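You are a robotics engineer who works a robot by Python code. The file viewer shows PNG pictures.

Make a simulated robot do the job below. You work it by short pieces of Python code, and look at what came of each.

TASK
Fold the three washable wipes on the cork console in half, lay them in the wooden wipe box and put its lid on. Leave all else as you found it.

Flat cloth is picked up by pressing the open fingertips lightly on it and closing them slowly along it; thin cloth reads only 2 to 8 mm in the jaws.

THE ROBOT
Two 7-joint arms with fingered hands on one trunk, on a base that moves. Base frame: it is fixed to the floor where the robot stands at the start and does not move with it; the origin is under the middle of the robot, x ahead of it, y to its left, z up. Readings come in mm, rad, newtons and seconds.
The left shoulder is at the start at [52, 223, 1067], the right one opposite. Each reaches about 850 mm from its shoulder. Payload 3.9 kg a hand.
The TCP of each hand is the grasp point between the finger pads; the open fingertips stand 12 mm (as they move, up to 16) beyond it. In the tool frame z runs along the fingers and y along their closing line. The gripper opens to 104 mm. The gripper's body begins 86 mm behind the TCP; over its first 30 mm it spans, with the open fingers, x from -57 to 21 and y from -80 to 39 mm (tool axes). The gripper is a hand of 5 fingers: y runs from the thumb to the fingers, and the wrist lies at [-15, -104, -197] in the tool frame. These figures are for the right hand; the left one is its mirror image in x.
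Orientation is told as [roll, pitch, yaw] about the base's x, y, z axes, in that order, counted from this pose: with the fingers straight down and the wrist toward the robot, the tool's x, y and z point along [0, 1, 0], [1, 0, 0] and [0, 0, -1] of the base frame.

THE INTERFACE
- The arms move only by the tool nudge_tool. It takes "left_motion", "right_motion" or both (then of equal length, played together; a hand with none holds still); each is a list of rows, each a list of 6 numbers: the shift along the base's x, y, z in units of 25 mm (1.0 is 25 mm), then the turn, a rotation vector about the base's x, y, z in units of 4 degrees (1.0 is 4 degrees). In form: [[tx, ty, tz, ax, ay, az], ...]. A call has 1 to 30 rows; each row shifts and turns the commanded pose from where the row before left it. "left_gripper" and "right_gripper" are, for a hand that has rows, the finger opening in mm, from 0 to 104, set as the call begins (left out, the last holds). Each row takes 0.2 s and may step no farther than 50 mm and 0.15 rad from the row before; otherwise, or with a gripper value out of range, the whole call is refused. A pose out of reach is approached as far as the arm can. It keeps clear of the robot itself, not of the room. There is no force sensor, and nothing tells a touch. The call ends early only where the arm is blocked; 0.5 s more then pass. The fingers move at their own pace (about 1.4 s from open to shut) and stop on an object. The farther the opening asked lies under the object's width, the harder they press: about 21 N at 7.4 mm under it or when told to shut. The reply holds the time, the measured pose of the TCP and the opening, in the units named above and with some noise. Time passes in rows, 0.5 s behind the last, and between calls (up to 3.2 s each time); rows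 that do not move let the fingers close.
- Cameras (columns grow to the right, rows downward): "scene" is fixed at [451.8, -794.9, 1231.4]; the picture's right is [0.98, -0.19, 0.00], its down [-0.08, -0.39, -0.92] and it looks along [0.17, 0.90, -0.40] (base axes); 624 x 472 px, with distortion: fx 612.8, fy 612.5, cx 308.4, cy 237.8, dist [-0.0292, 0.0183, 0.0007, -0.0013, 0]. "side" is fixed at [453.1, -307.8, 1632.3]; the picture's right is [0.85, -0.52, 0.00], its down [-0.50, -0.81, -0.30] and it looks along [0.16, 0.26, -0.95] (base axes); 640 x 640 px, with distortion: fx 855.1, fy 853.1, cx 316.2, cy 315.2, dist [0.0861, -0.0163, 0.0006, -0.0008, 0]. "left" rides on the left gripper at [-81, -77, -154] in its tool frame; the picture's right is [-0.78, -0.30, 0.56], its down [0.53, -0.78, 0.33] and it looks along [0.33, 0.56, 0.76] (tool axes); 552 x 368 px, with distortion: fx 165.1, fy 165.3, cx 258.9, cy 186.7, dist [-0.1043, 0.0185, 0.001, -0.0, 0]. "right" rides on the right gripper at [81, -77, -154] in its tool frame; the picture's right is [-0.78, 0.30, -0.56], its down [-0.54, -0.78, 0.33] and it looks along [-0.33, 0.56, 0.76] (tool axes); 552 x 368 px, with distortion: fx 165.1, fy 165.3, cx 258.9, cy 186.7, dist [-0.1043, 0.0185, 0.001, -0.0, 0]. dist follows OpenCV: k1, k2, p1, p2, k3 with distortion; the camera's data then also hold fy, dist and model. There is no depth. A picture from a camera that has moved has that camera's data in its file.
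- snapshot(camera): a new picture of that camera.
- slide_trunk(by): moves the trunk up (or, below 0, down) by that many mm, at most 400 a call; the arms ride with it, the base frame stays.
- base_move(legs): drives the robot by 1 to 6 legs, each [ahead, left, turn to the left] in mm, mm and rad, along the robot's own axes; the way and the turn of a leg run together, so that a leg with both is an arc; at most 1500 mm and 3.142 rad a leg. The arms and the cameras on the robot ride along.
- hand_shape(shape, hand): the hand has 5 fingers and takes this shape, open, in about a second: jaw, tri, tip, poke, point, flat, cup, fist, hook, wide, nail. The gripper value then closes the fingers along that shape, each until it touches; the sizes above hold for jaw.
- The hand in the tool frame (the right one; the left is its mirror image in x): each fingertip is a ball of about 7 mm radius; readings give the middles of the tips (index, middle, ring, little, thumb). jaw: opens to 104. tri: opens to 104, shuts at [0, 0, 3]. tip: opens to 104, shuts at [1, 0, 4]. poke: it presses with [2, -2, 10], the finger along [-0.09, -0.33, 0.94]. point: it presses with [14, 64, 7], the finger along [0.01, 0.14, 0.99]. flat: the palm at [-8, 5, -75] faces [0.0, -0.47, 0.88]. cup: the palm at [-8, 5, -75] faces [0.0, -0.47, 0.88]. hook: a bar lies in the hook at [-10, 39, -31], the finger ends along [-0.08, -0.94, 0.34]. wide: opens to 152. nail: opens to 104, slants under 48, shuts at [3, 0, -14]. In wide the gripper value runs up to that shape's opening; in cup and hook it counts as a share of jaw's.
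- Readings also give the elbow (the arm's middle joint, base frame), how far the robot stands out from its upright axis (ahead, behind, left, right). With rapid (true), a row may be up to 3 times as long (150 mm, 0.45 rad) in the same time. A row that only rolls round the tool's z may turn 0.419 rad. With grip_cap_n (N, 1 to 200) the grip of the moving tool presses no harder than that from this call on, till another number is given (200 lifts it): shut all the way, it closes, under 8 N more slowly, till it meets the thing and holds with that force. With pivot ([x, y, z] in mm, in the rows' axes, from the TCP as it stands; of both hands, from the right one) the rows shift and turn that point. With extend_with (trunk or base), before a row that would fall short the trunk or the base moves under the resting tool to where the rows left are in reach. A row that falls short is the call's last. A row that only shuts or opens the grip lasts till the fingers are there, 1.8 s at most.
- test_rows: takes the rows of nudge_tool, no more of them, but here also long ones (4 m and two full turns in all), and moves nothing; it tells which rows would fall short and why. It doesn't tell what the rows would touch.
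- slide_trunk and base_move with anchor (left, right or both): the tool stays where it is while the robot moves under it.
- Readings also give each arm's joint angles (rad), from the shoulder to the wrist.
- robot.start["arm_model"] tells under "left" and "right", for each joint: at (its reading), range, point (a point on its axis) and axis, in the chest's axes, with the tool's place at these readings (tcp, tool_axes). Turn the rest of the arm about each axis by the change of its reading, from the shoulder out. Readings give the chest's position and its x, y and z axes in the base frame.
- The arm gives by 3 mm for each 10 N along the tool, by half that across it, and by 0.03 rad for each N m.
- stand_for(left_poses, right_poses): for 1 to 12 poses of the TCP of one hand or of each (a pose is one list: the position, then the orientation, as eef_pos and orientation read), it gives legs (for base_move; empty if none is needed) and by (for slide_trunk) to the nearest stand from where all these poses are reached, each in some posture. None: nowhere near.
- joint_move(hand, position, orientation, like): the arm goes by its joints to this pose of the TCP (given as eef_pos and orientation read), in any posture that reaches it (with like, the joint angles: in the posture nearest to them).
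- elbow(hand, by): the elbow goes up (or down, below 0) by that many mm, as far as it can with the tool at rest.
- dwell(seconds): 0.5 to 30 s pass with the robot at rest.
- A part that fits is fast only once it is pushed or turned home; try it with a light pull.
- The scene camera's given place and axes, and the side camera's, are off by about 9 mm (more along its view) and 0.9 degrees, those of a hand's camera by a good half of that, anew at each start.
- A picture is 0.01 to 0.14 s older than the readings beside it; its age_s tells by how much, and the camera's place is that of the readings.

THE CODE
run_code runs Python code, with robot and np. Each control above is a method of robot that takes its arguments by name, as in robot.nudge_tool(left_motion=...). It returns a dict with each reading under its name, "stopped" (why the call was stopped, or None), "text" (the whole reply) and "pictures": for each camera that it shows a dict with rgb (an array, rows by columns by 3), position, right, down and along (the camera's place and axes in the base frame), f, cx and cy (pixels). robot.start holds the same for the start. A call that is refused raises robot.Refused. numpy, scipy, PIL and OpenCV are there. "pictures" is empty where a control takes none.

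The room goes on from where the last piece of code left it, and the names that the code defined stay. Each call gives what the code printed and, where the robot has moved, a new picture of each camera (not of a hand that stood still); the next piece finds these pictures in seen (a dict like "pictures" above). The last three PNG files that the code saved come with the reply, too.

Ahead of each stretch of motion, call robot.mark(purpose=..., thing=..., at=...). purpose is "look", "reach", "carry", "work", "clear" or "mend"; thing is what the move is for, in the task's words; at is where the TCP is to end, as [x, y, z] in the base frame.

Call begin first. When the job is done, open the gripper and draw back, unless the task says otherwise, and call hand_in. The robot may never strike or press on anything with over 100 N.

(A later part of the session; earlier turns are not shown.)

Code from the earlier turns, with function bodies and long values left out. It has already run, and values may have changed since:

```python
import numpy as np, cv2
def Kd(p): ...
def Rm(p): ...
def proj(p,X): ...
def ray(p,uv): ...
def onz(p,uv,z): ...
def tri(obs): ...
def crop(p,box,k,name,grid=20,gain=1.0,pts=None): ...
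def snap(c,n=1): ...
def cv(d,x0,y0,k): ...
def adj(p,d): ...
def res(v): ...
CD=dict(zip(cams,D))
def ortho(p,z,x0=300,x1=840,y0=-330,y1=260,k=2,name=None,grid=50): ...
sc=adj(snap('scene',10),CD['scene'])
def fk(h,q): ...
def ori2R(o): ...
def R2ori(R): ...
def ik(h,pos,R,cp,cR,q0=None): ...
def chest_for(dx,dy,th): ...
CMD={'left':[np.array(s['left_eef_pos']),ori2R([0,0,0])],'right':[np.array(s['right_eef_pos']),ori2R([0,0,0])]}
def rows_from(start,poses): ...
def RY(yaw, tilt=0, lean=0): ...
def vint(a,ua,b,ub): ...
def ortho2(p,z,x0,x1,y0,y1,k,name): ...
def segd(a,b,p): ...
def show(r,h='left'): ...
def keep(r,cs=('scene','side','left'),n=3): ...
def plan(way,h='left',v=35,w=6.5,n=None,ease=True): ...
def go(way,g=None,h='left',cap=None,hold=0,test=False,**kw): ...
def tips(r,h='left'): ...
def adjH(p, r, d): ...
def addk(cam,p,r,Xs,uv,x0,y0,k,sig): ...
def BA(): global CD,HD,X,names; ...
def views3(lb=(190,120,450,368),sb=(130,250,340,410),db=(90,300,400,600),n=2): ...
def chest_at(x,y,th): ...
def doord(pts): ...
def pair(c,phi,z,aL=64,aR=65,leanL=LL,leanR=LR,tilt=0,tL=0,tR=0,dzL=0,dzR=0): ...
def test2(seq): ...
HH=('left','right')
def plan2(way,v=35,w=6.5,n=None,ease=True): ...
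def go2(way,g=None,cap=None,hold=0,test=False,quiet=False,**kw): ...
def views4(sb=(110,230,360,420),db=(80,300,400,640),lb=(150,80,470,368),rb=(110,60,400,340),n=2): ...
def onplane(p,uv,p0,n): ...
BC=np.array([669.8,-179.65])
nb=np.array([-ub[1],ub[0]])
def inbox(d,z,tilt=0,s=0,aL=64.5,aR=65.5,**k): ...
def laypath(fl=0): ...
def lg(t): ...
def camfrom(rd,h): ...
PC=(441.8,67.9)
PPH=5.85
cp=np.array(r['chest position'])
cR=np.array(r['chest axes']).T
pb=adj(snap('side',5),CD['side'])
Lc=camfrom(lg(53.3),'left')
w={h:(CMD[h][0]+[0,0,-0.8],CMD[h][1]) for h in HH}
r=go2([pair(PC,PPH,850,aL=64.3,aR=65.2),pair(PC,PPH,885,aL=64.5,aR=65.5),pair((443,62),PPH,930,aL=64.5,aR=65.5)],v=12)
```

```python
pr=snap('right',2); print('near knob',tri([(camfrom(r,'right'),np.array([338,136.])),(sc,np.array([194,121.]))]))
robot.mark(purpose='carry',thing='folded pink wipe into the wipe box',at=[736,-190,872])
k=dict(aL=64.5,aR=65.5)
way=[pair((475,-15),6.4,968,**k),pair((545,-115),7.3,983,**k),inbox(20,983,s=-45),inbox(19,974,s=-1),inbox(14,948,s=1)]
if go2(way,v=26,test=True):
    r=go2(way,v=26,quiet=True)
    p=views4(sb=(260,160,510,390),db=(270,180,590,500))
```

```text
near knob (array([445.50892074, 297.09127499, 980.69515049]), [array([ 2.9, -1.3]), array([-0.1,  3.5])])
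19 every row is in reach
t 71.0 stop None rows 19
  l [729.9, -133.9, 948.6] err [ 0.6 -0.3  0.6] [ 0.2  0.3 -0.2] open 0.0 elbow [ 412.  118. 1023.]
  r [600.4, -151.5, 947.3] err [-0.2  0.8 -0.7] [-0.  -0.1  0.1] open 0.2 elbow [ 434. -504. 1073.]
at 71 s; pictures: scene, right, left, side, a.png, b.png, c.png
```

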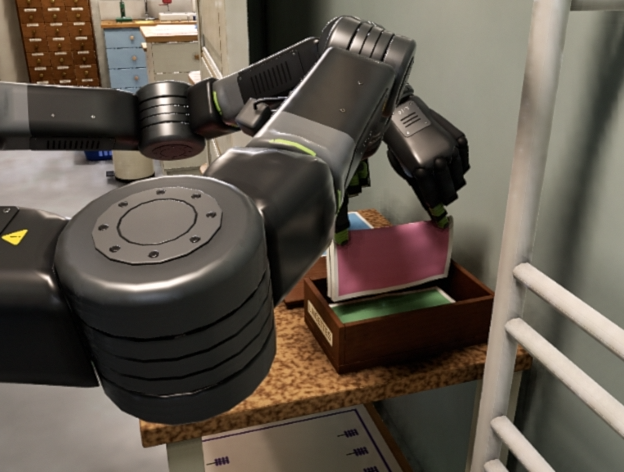

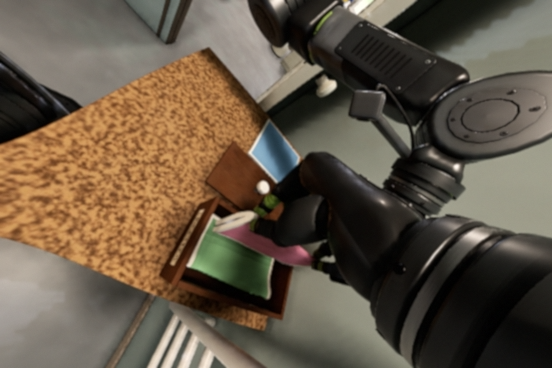

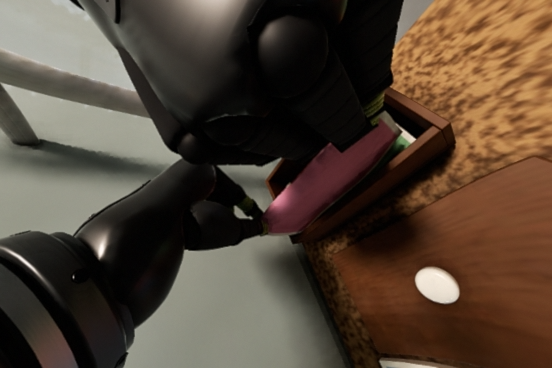

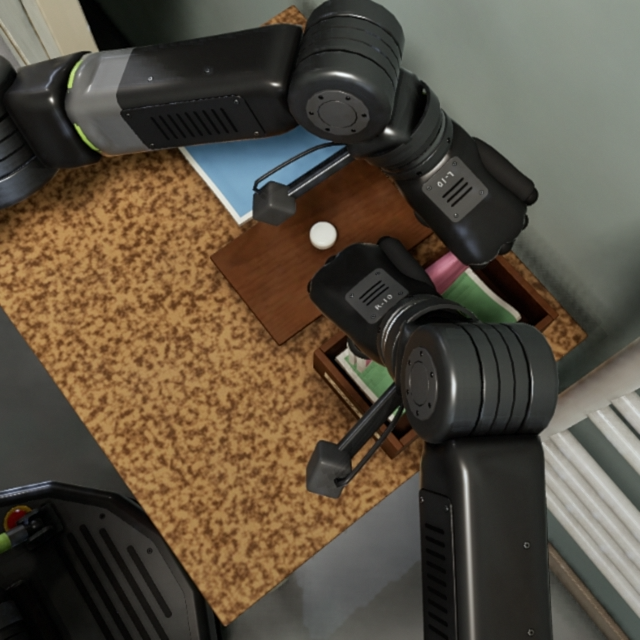

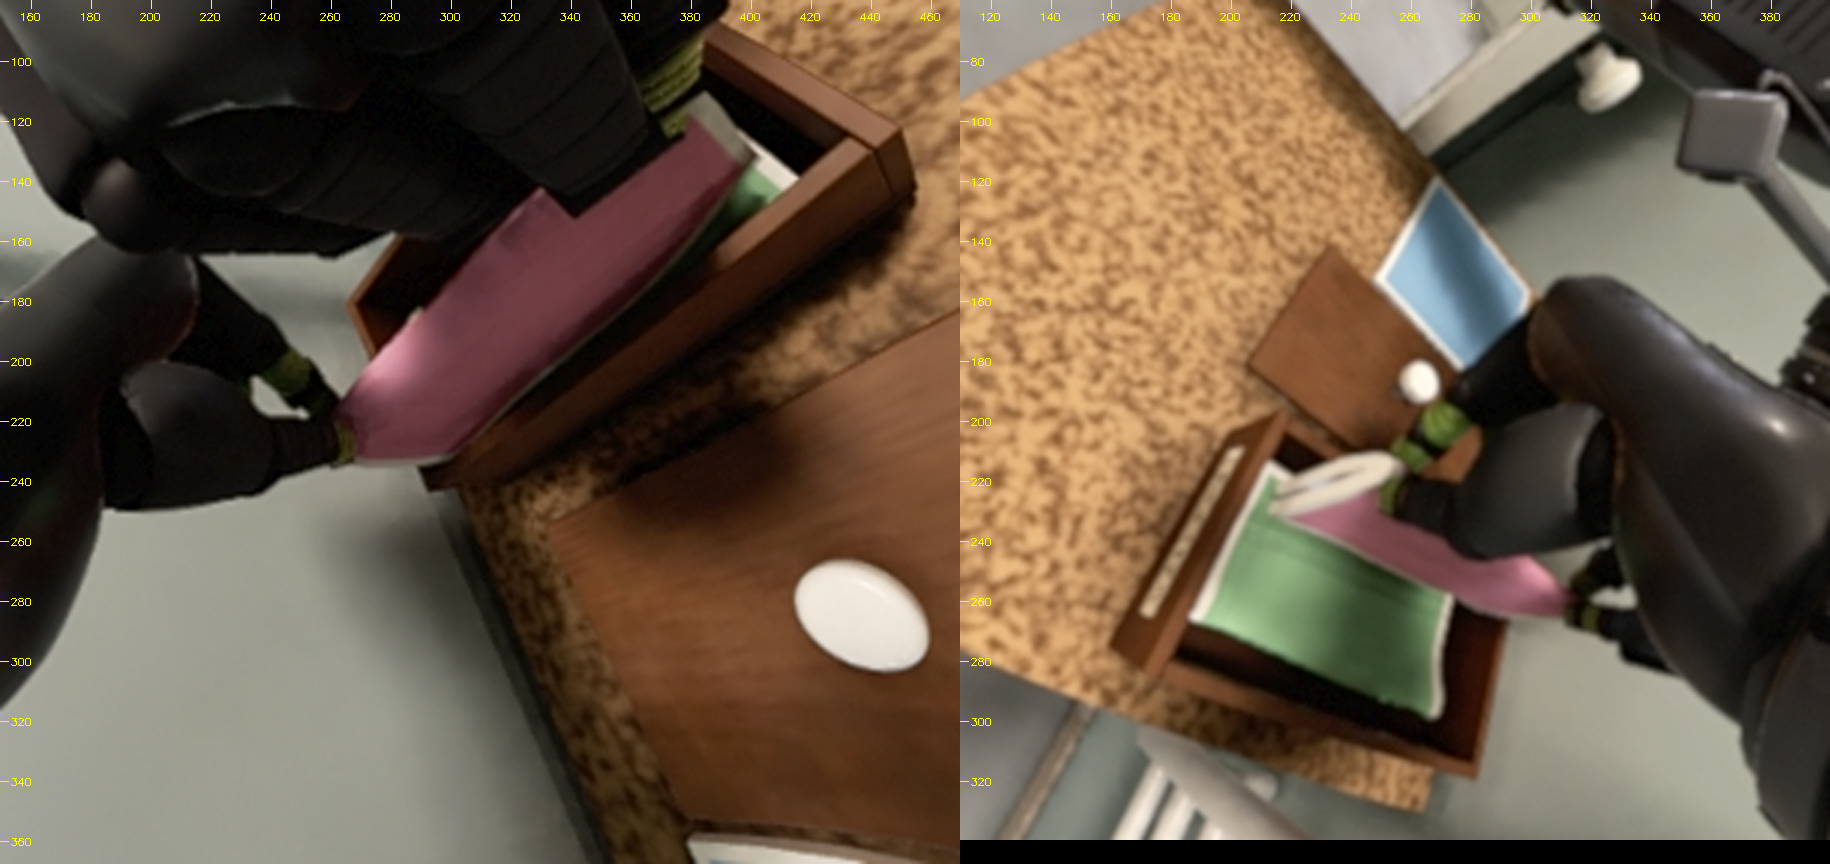

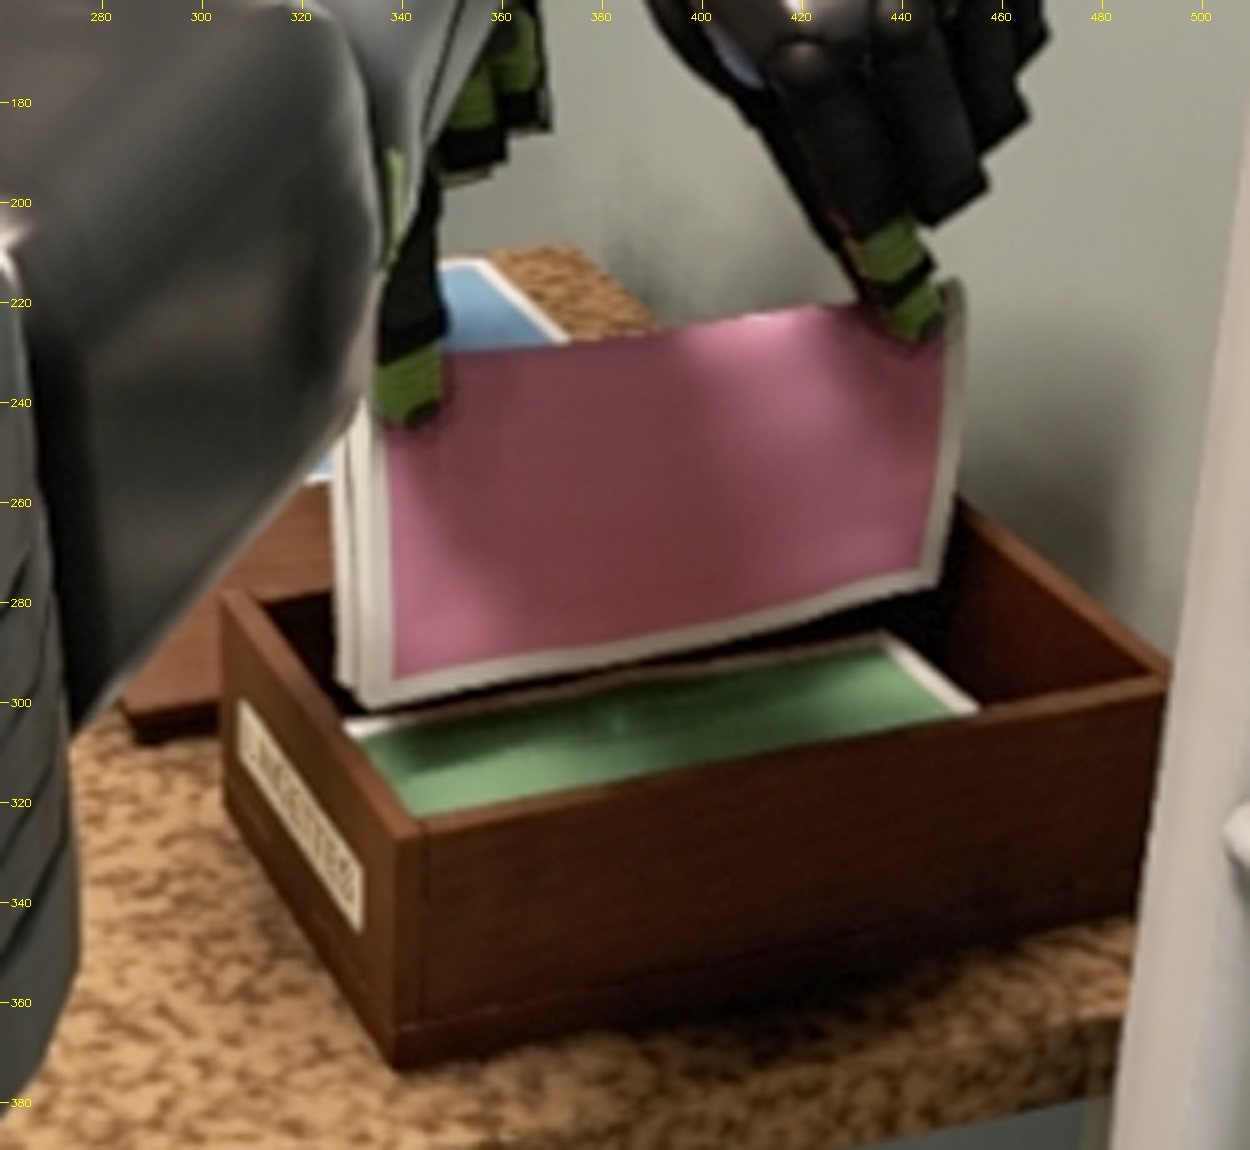

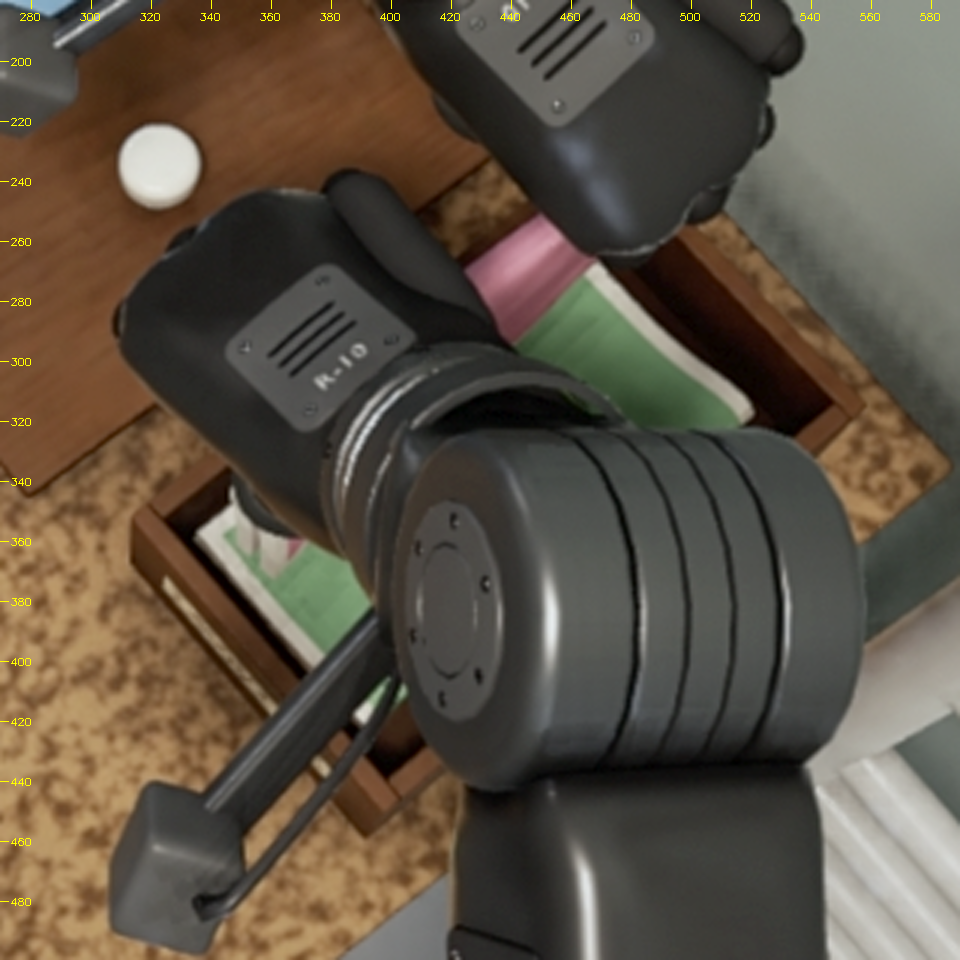

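```python
way=[inbox(4,932,s=1),inbox(10,922,s=1),inbox(26,917,s=1),inbox(43,908,s=1),inbox(58,896,3,s=1),inbox(69,883,6,s=1),inbox(72,875,8,s=1)]
if go2(way,v=9,test=True):
    r=go2(way,v=9,quiet=True)
    p=views4(sb=(260,200,510,390),db=(270,180,590,500),rb=(160,130,380,340),lb=(190,80,520,340))
```

```text
17 every row is in reach
t 75.0 stop None rows 17
  l [738.4, -190.5, 875.4] err [0.8 0.5 0.4] [ 0.4  0.1 -0.2] open 0.0 elbow [410.  95. 974.]
  r [609.6, -209.0, 874.7] err [ 0.6  0.7 -0.3] [-0.1  0.3  0.1] open 0.2 elbow [ 425. -532. 1055.]
at 75 s; pictures: scene, right, left, side, a.png, b.png, c.png
```

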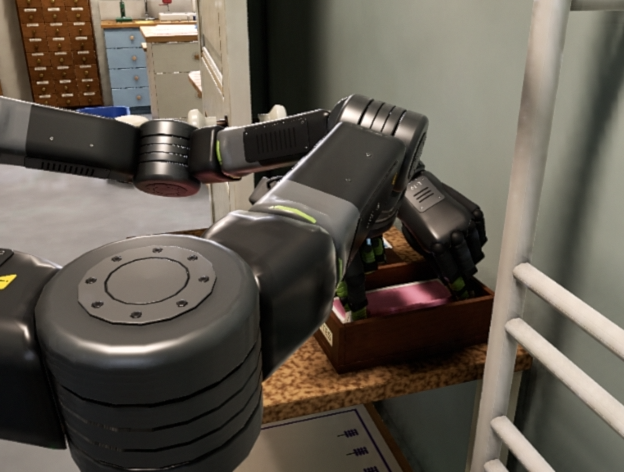

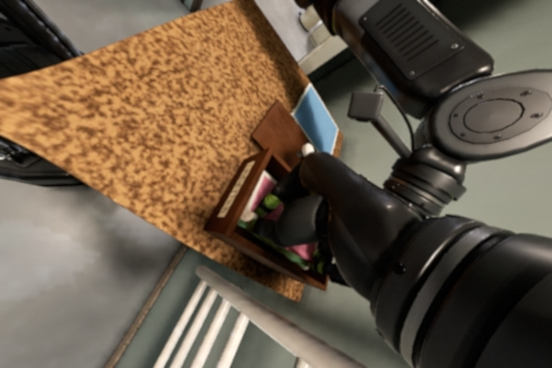

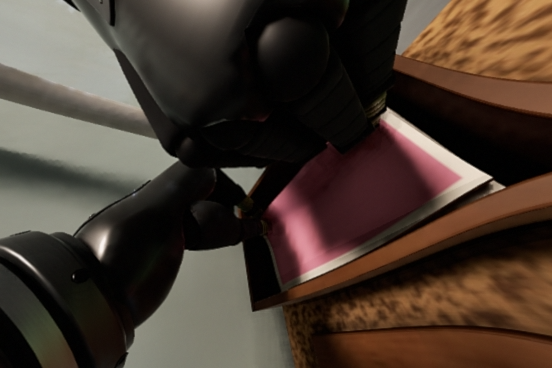

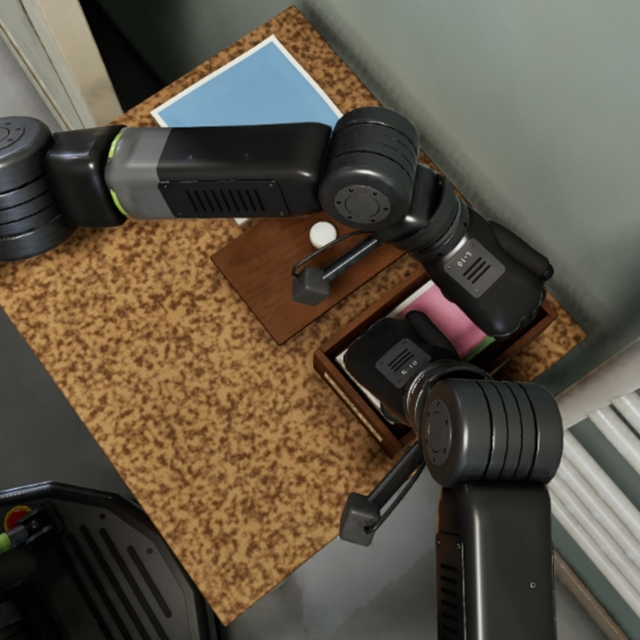

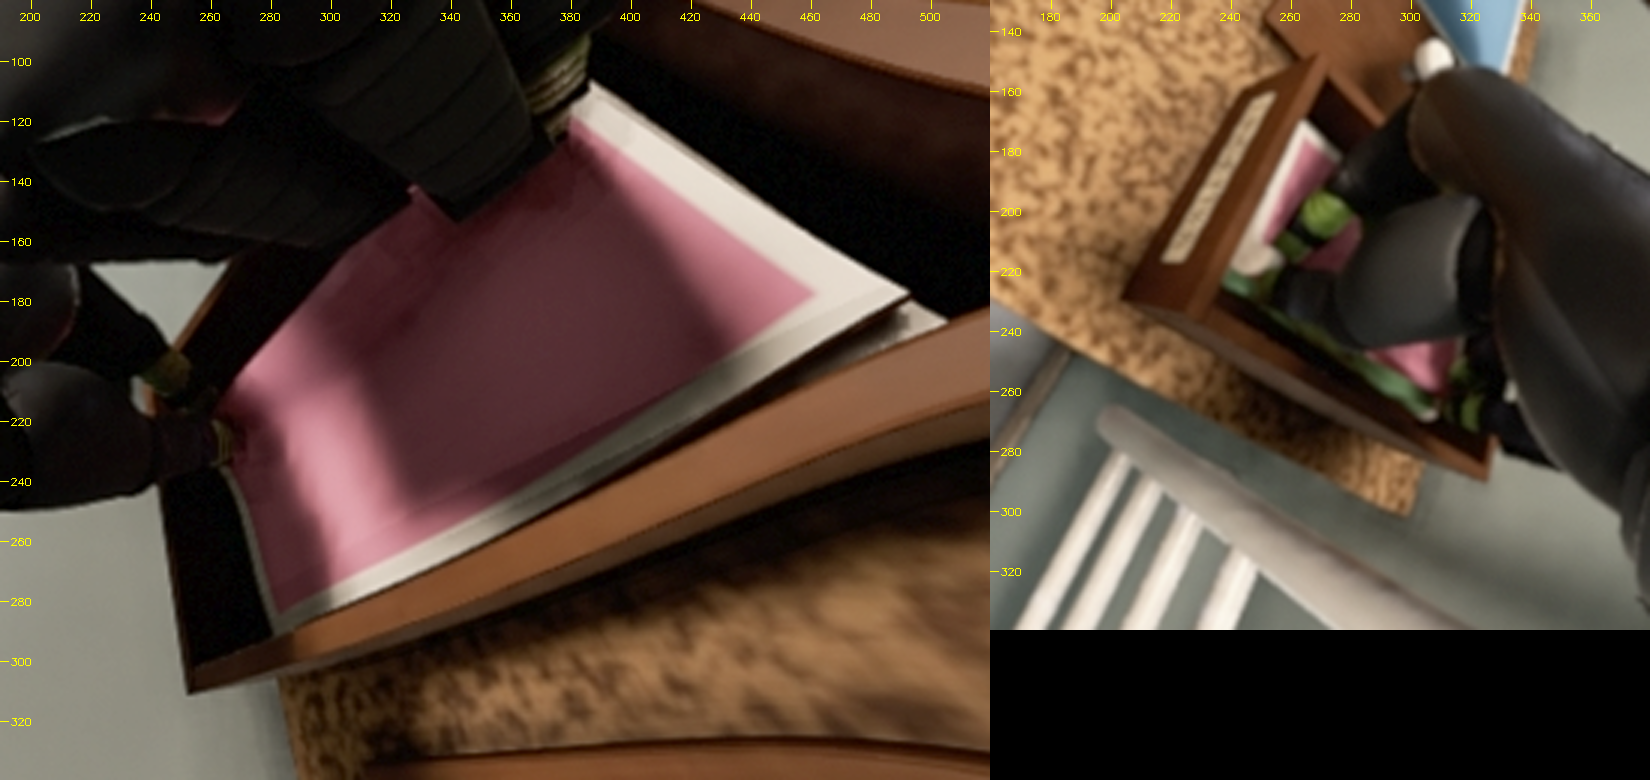

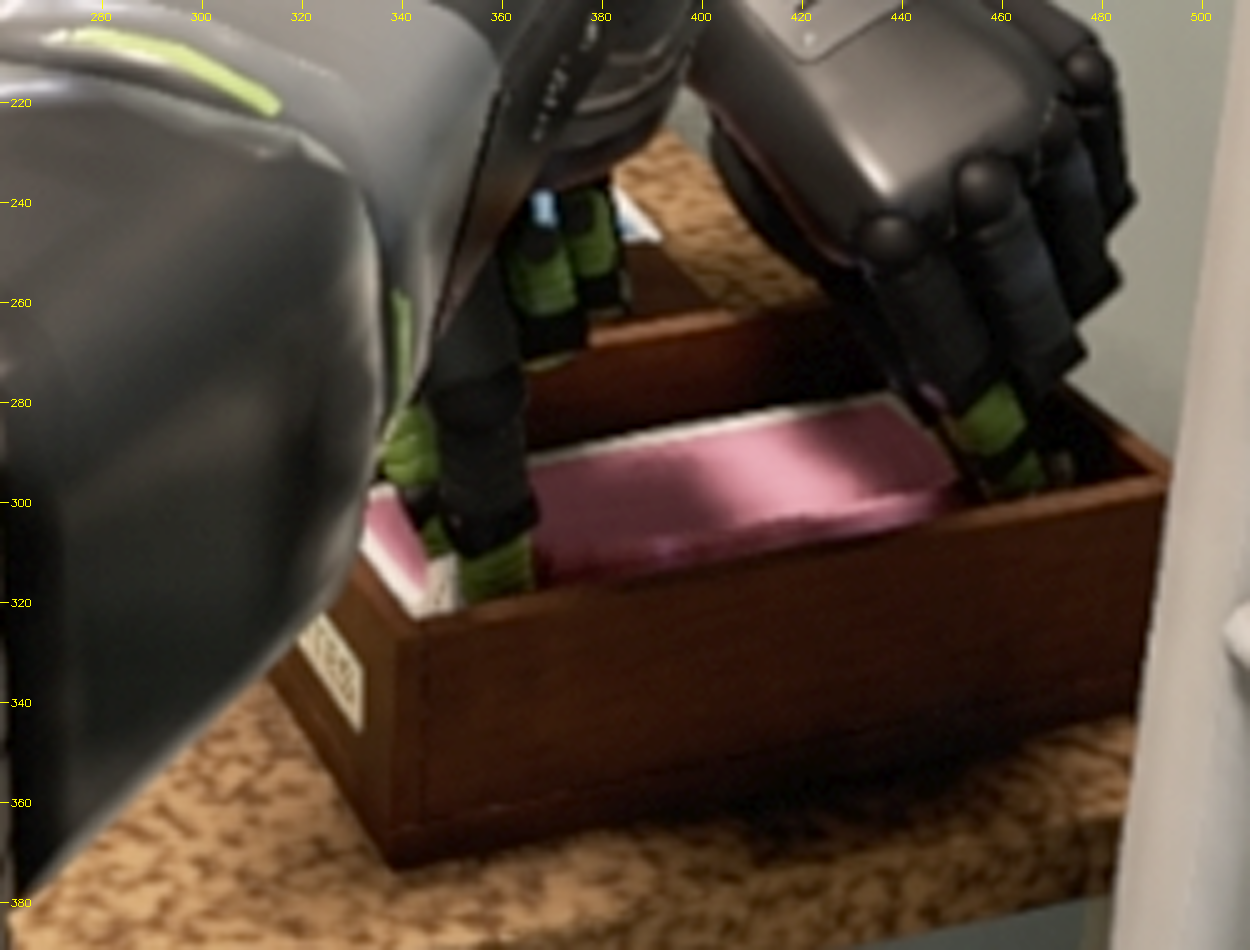

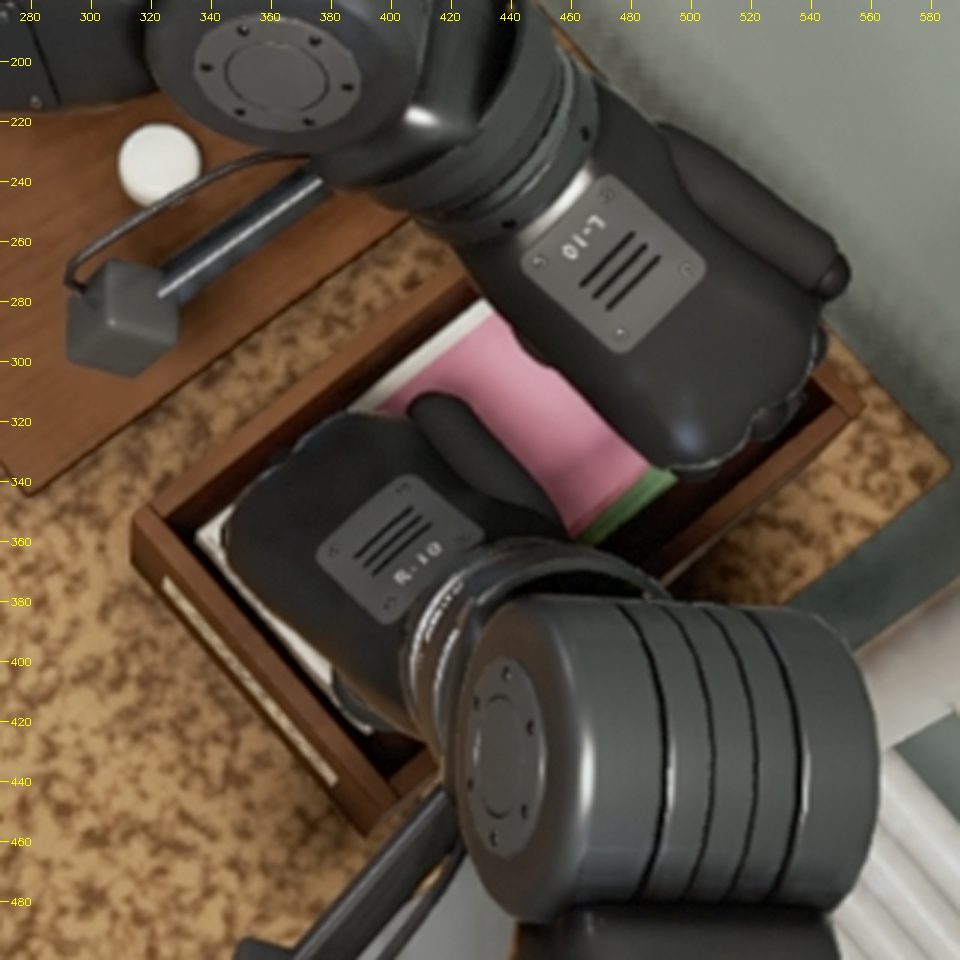

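```python
robot.mark(purpose='clear',thing='pink wipe',at=[739,-200,925])
r=go2([inbox(70.5,876,8,s=1)],g=15,n=2,quiet=True)
r=go2([inbox(74,886,8,s=1),inbox(82,902,7,s=1),inbox(82,926,4,s=0)],v=11,quiet=True)
p=views4(sb=(260,200,510,390),db=(270,180,590,500),rb=(140,130,380,350),lb=(220,80,550,340))
```

```text
t 76.5 stop None rows 2
  l [737.8, -189.0, 876.6] err [0.4 0.5 0.6] [ 0.4  0.1 -0.2] open 13.0 elbow [408.  98. 973.]
  r [607.6, -208.0, 874.6] err [-1.2  0.3 -1.4] [-0.1  0.3  0.1] open 15.1 elbow [ 426. -532. 1054.]
t 79.2 stop None rows 7
  l [737.8, -200.4, 928.4] err [-0.3  0.6  2.4] [ 0.1 -0.1 -0.3] open 12.9 elbow [ 419.   77. 1006.]
  r [609.9, -219.4, 925.8] err [ 0.4  0.4 -0.2] [-0.   0.2 -0.1] open 15.1 elbow [ 418. -544. 1068.]
at 79 s; pictures: scene, right, left, side, a.png, b.png, c.png
```

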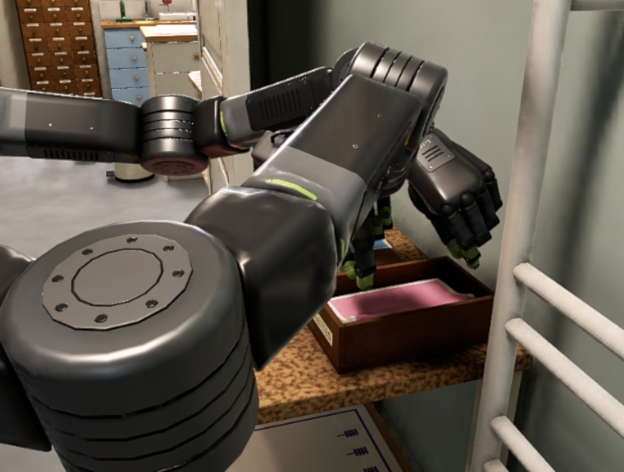

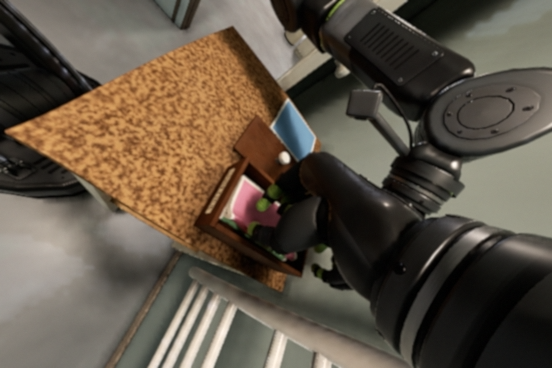

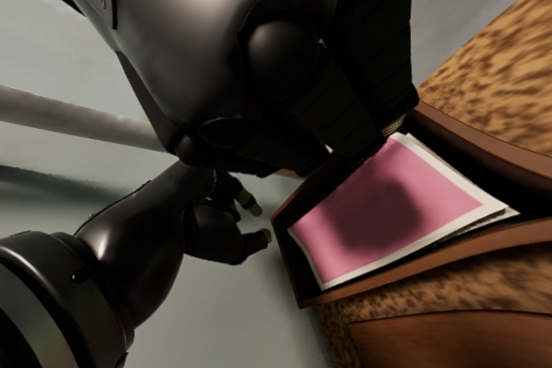

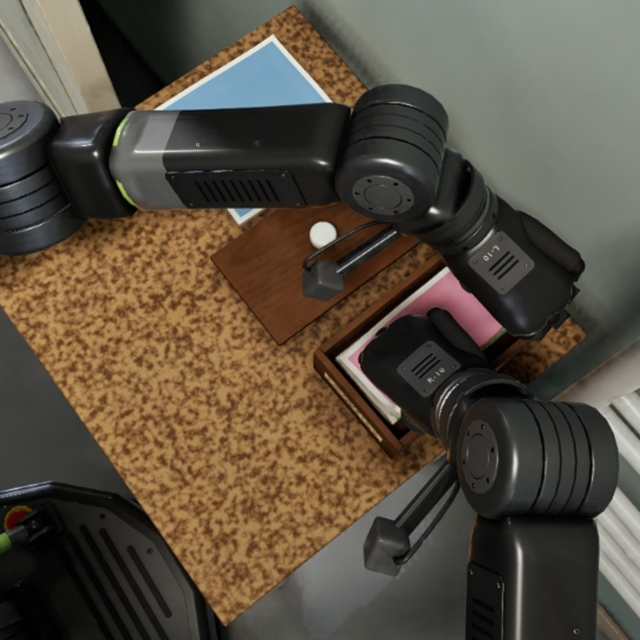

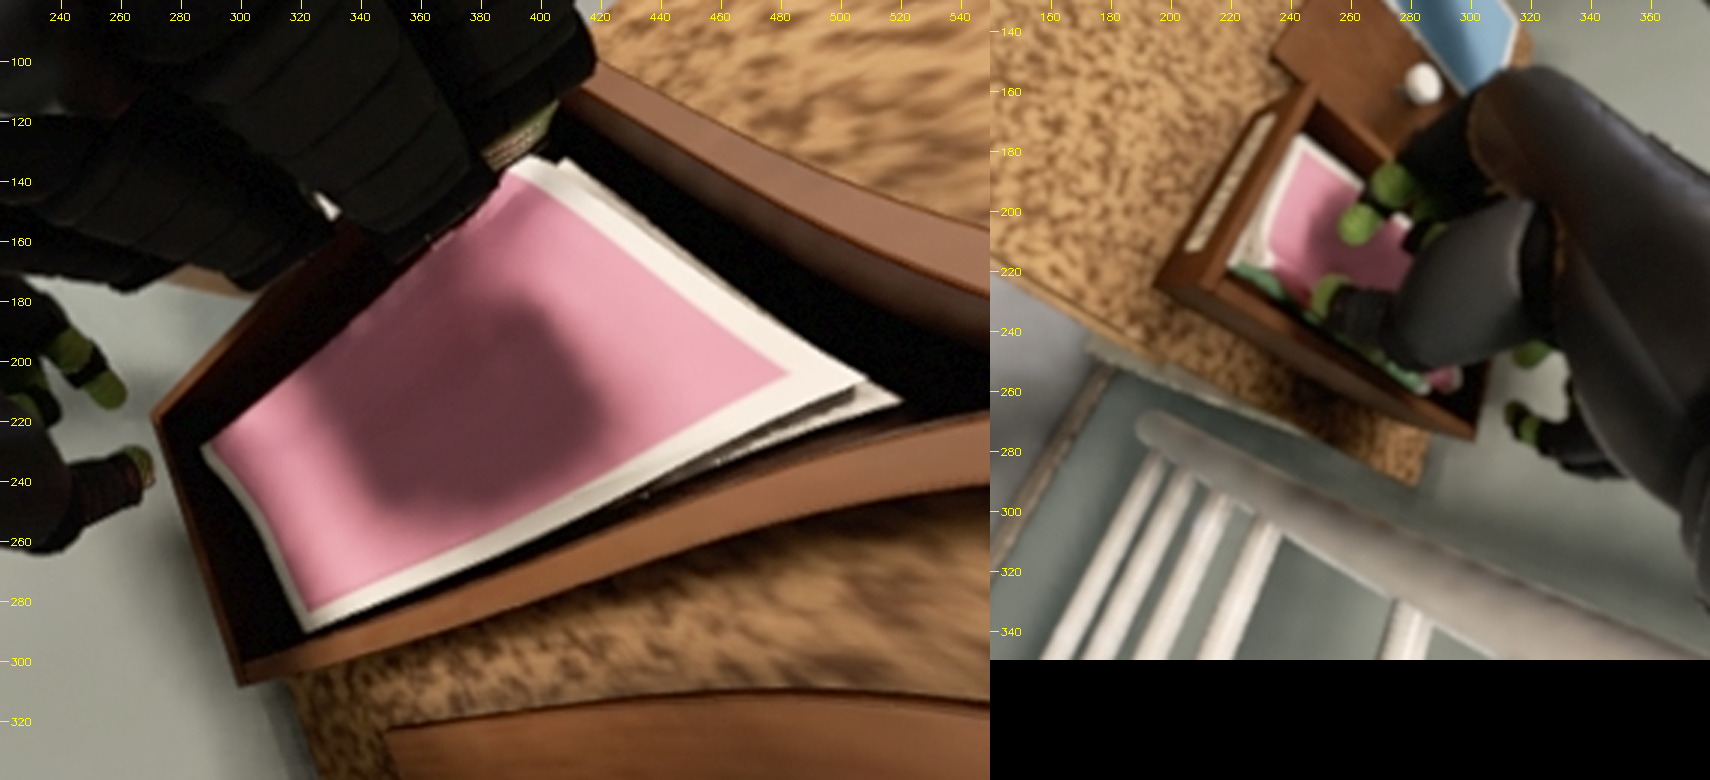

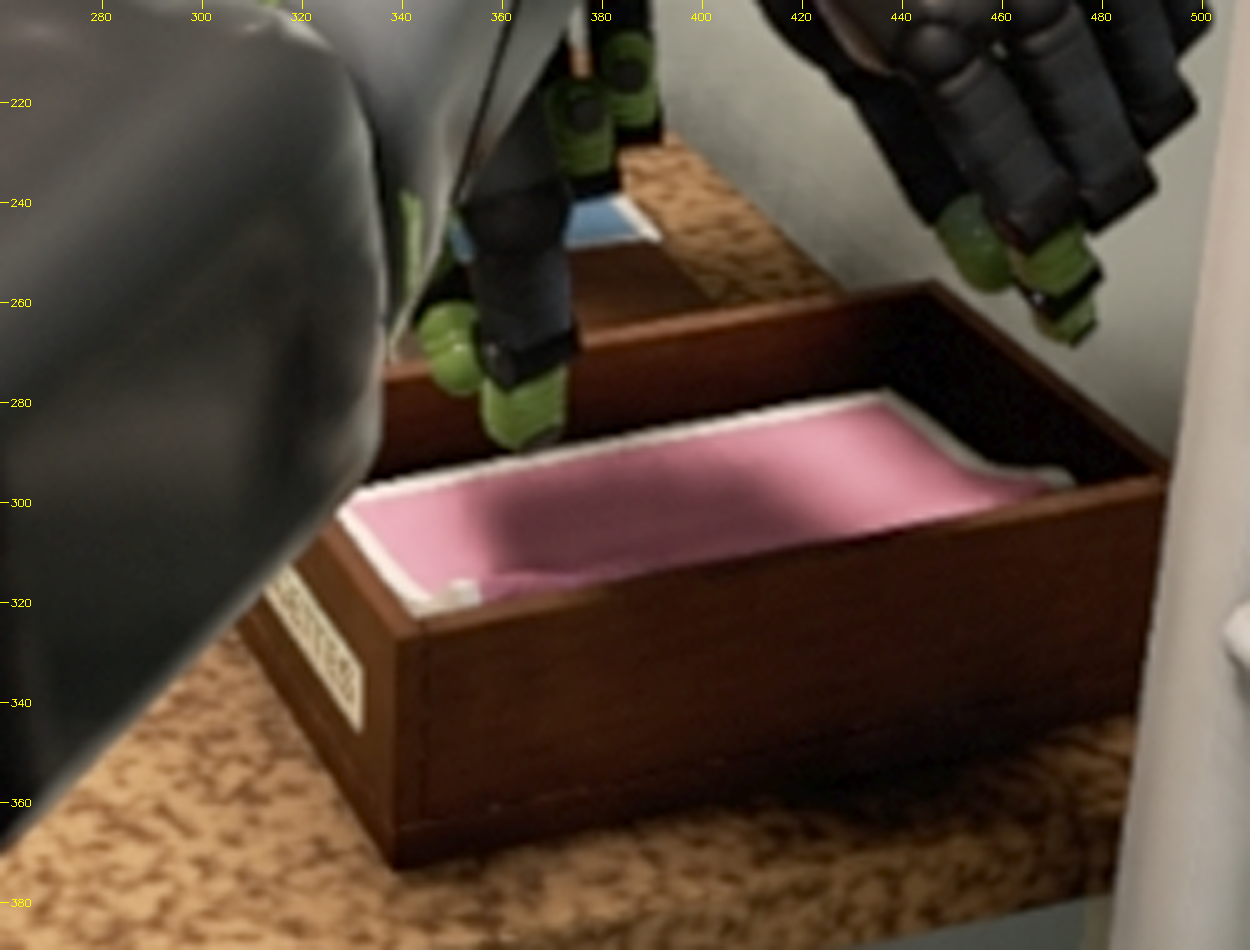

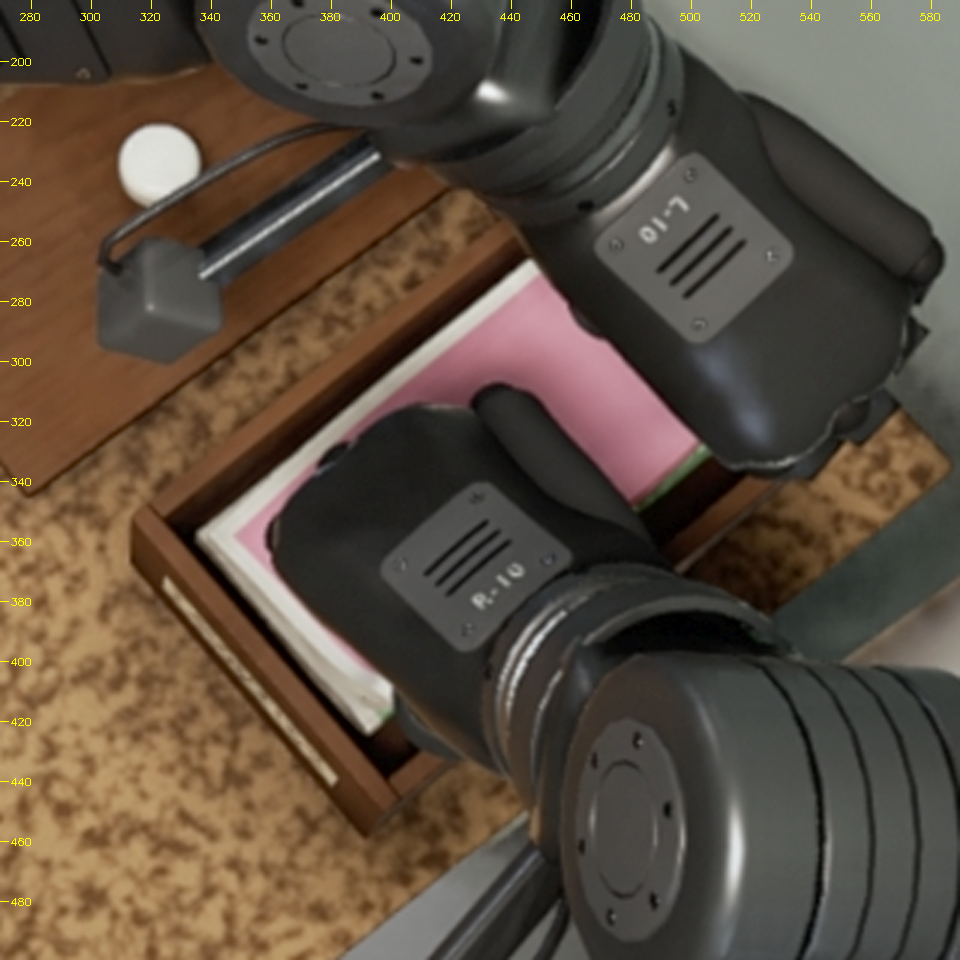

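```python
Lc=camfrom(r,'left'); Sc=adj(p['scene'],CD['scene'])
for nm,(a,b) in dict(far_crease=((472,294),(288,229)),near_crease=((353,316),(397,131.5)),far_edge=((437,277.5),(322,290.5)),near_edge=((325,299),(508,205.5))).items():
    Xp,e=tri([(Sc,np.array(a,float)),(Lc,np.array(b,float))]); print(nm,Xp.round(1),'d',round(51-(Xp[:2]-BC)@nb,1),e)
BLC=np.array([648.3,116.5]); ua=np.array([np.cos(np.radians(5.7)),np.sin(np.radians(5.7))]); na=np.array([-ua[1],ua[0]])
T0=np.array([612,100.])
def drag(sd_,lat,z=831.8): 
    return ([*(T0-ua*sd_-na*lat),z],RY(-57,0,30-28*sd_/212))
RW=([440,-115,915],RY(96,0,-9))
wayA=[{'left':([690,-110,925],RY(-76,0,26)),'right':([545,-190,930],RY(97.5,0,-9))},
      {'left':([635,30,905],RY(-62,0,29)),'right':([465,-135,920],RY(96.3,0,-9))},
      {'left':([614,92,865],RY(-57,0,30)),'right':RW},{'left':drag(0,0,842),'right':RW}]
ps=plan2(wayA,v=30); q=np.array(r['left_joint angles'])
KNOB=np.array([448,297,981.])
for P_,R_ in ps['left']+[drag(a,b) for a,b in [(0,0),(50,2),(100,5),(150,7),(190,9),(212,15)]]+[pair((436,82),5.7,880)['left'],pair((436,82),5.7,832)['left']]:
    q,e,pts=ik('left',P_,R_,cp,cR,q); print(np.round(P_),round(e),'elbow',pts[3].round(),'wrist',pts[5].round(),doord(pts),q[[3,5]].round(2))
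seq=wayA+[{'left':drag(a,b),'right':RW} for a,b in [(0,0),(100,5),(212,15)]]+[{'left':pair((436,82),5.7,870)['left'],'right':RW},pair((436,82),5.7,860),pair((436,82),5.7,831),pair((436,82),5.7,930)]
test2(seq);
```

```text
far_crease [ 755.8 -196.2  872.9] d 79.8 [array([-0.,  0.]), array([-0.,  0.])]
near_crease [ 602.9 -220.3  874.5] d 81.6 [array([-2.5,  0.3]), array([-3.7,  1.8])]
far_edge [ 744.4 -117.7  855.9] d 0.4 [array([ 0., -0.]), array([ 0., -0.])]
near_edge [ 587.  -148.3  858.3] d 8.0 [array([-2. , -0.1]), array([-8.5,  0.8])]
[ 731. -190.  926.] 0 elbow [ 418.   89. 1005.] wrist [ 644.  -87. 1104.] (212, 180) [ 1.08 -1.14]
[ 723. -175.  926.] 0 elbow [ 414.  105. 1001.] wrist [ 634.  -75. 1105.] (196, 168) [ 1.16 -1.15]
[ 714. -157.  926.] 0 elbow [409. 123. 997.] wrist [ 622.  -62. 1106.] (179, 156) [ 1.25 -1.18]
[ 703. -137.  925.] 0 elbow [402. 142. 994.] wrist [ 610.  -47. 1108.] (162, 146) [ 1.33 -1.2 ]
[ 693. -115.  925.] 0 elbow [394. 161. 991.] wrist [ 597.  -30. 1109.] (146, 138) [ 1.42 -1.22]
[682. -92. 924.] 0 elbow [383. 183. 987.] wrist [ 582.  -12. 1108.] (131, 130) [ 1.51 -1.23]
[671. -66. 922.] 0 elbow [370. 205. 983.] wrist [ 566.    9. 1105.] (121, 125) [ 1.59 -1.24]
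[661. -40. 919.] 0 elbow [355. 225. 979.] wrist [ 551.   30. 1101.] (117, 121) [ 1.67 -1.24]
[651. -14. 915.] 0 elbow [338. 245. 976.] wrist [ 537.   50. 1096.] (115, 118) [ 1.73 -1.23]
[642.  11. 910.] 0 elbow [321. 262. 974.] wrist [ 523.   69. 1090.] (114, 115) [ 1.79 -1.22]
[634.  34. 904.] 0 elbow [304. 278. 972.] wrist [ 511.   87. 1084.] (115, 113) [ 1.83 -1.2 ]
[626.  56. 895.] 0 elbow [285. 292. 971.] wrist [ 501.  105. 1074.] (115, 109) [ 1.87 -1.17]
[619.  76. 882.] 0 elbow [268. 303. 970.] wrist [ 492.  121. 1061.] (113, 105) [ 1.89 -1.12]
[615.  89. 869.] 0 elbow [255. 310. 968.] wrist [ 486.  131. 1047.] (111, 102) [ 1.9  -1.08]
[613.  96. 855.] 0 elbow [247. 314. 965.] wrist [ 484.  137. 1034.] (109, 99) [ 1.9  -1.05]
[612. 100. 842.] 0 elbow [242. 315. 962.] wrist [ 483.  141. 1020.] (107, 98) [ 1.9  -1.01]
[612. 100. 832.] 0 elbow [241. 315. 958.] wrist [ 483.  141. 1010.] (107, 98) [ 1.89 -0.99]
[562.  93. 832.] 0 elbow [216. 330. 970.] wrist [ 451.  145. 1019.] (119, 112) [ 2.01 -1.02]
[513.  85. 832.] 0 elbow [191. 343. 985.] wrist [ 420.  149. 1025.] (135, 128) [ 2.12 -1.02]
[463.  78. 832.] 0 elbow [ 163.  355. 1004.] wrist [ 390.  155. 1029.] (152, 147) [ 2.23 -1.  ]
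[424.  72. 832.] 0 elbow [ 140.  362. 1024.] wrist [ 365.  159. 1030.] (165, 165) [ 2.3  -0.95]
[403.  64. 832.] 0 elbow [ 132.  364. 1031.] wrist [ 352.  156. 1029.] (175, 178) [ 2.35 -0.93]
[500.  88. 880.] 0 elbow [ 174.  353. 1006.] wrist [ 420.  185. 1065.] (131, 105) [ 2.09 -1.05]
[500.  88. 832.] 0 elbow [168. 352. 996.] wrist [ 420.  185. 1017.] (114, 105) [ 2.07 -0.93]
every row is in reach
left fingertips at the last pose, as now bent (base frame): [[502.0, 75.0, 927.0], [487.0, 91.0, 977.0], [498.0, 95.0, 992.0], [506.0, 97.0, 1003.0], [499.0, 105.0, 928.0]]
right fingertips at the last pose, as now bent (base frame): [[369.0, 91.0, 926.0], [373.0, 72.0, 978.0], [388.0, 70.0, 989.0], [399.0, 71.0, 997.0], [373.0, 60.0, 927.0]]
at 79 s; pictures: scene, side
```

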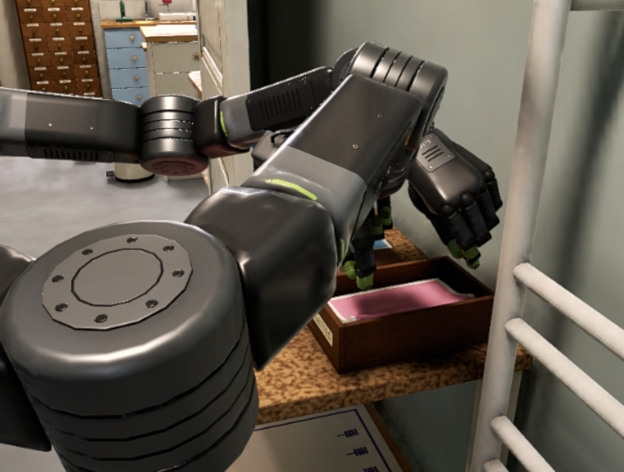

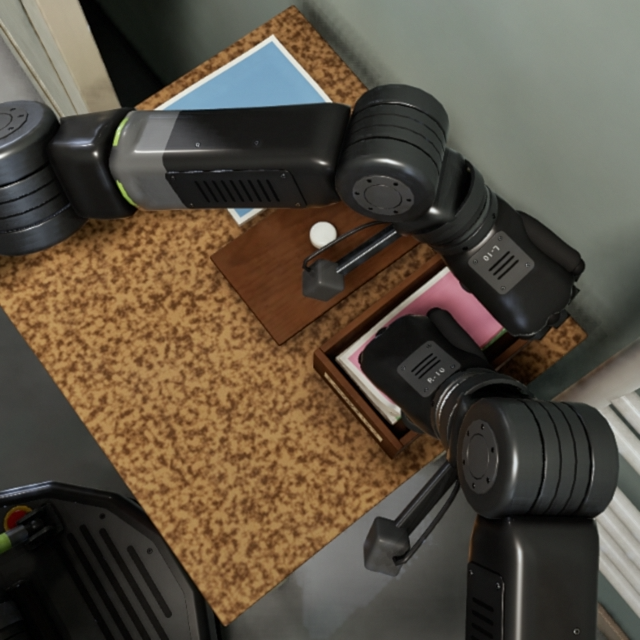

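```python
T0=np.array([610,94.])
wayA=[{'left':([690,-110,925],RY(-76,0,26)),'right':([545,-190,932],RY(97.5,0,-9))},
      {'left':([633,26,905],RY(-62,0,29)),'right':([465,-135,922],RY(96.3,0,-9))},
      {'left':([612,86,865],RY(-57,0,30)),'right':RW},{'left':drag(0,0,842),'right':RW}]
robot.mark(purpose='reach',thing='blue wipe, to slide it away from the door',at=[610,94,833])
if go2(wayA,v=28,test=True):
    r=go2(wayA,v=28,g=(80,32))
    p=views4(sb=(200,150,450,340),db=(60,0,400,320),lb=(170,100,500,368))
    pb=adj(snap('side',5),CD['side']); pb['rgb']=(255*(pb['rgb']/255.)**(1/1.3)).astype(np.uint8)
    ortho(pb,860,550,790,-270,-90,k=4,name='b.png',grid=20)
```

```text
17 every row is in reach
t 83.6 stop None rows 17
  l [608.9, 96.8, 843.0] err [-1.1  2.8  1. ] [ 0.1  0.4 -0.2] open 79.6 elbow [242. 316. 964.]
      index [-0.5, 46.3, 4.5] [635.5  58.9 838.6] thumb [0.0, -48.6, 2.5] [583.6 138.3 841.1]
  r [440.4, -114.1, 915.8] err [0.4 0.9 0.8] [ 0.1  0.  -0.1] open 29.4 elbow [ 428. -522. 1077.]
      index [0.5, 22.4, 4.1] [438.2 -91.8 911.7] thumb [0.6, -23.2, 2.7] [ 442.6 -137.2  913. ]
at 84 s; pictures: scene, right, left, side, a.png, c.png, b.png
```

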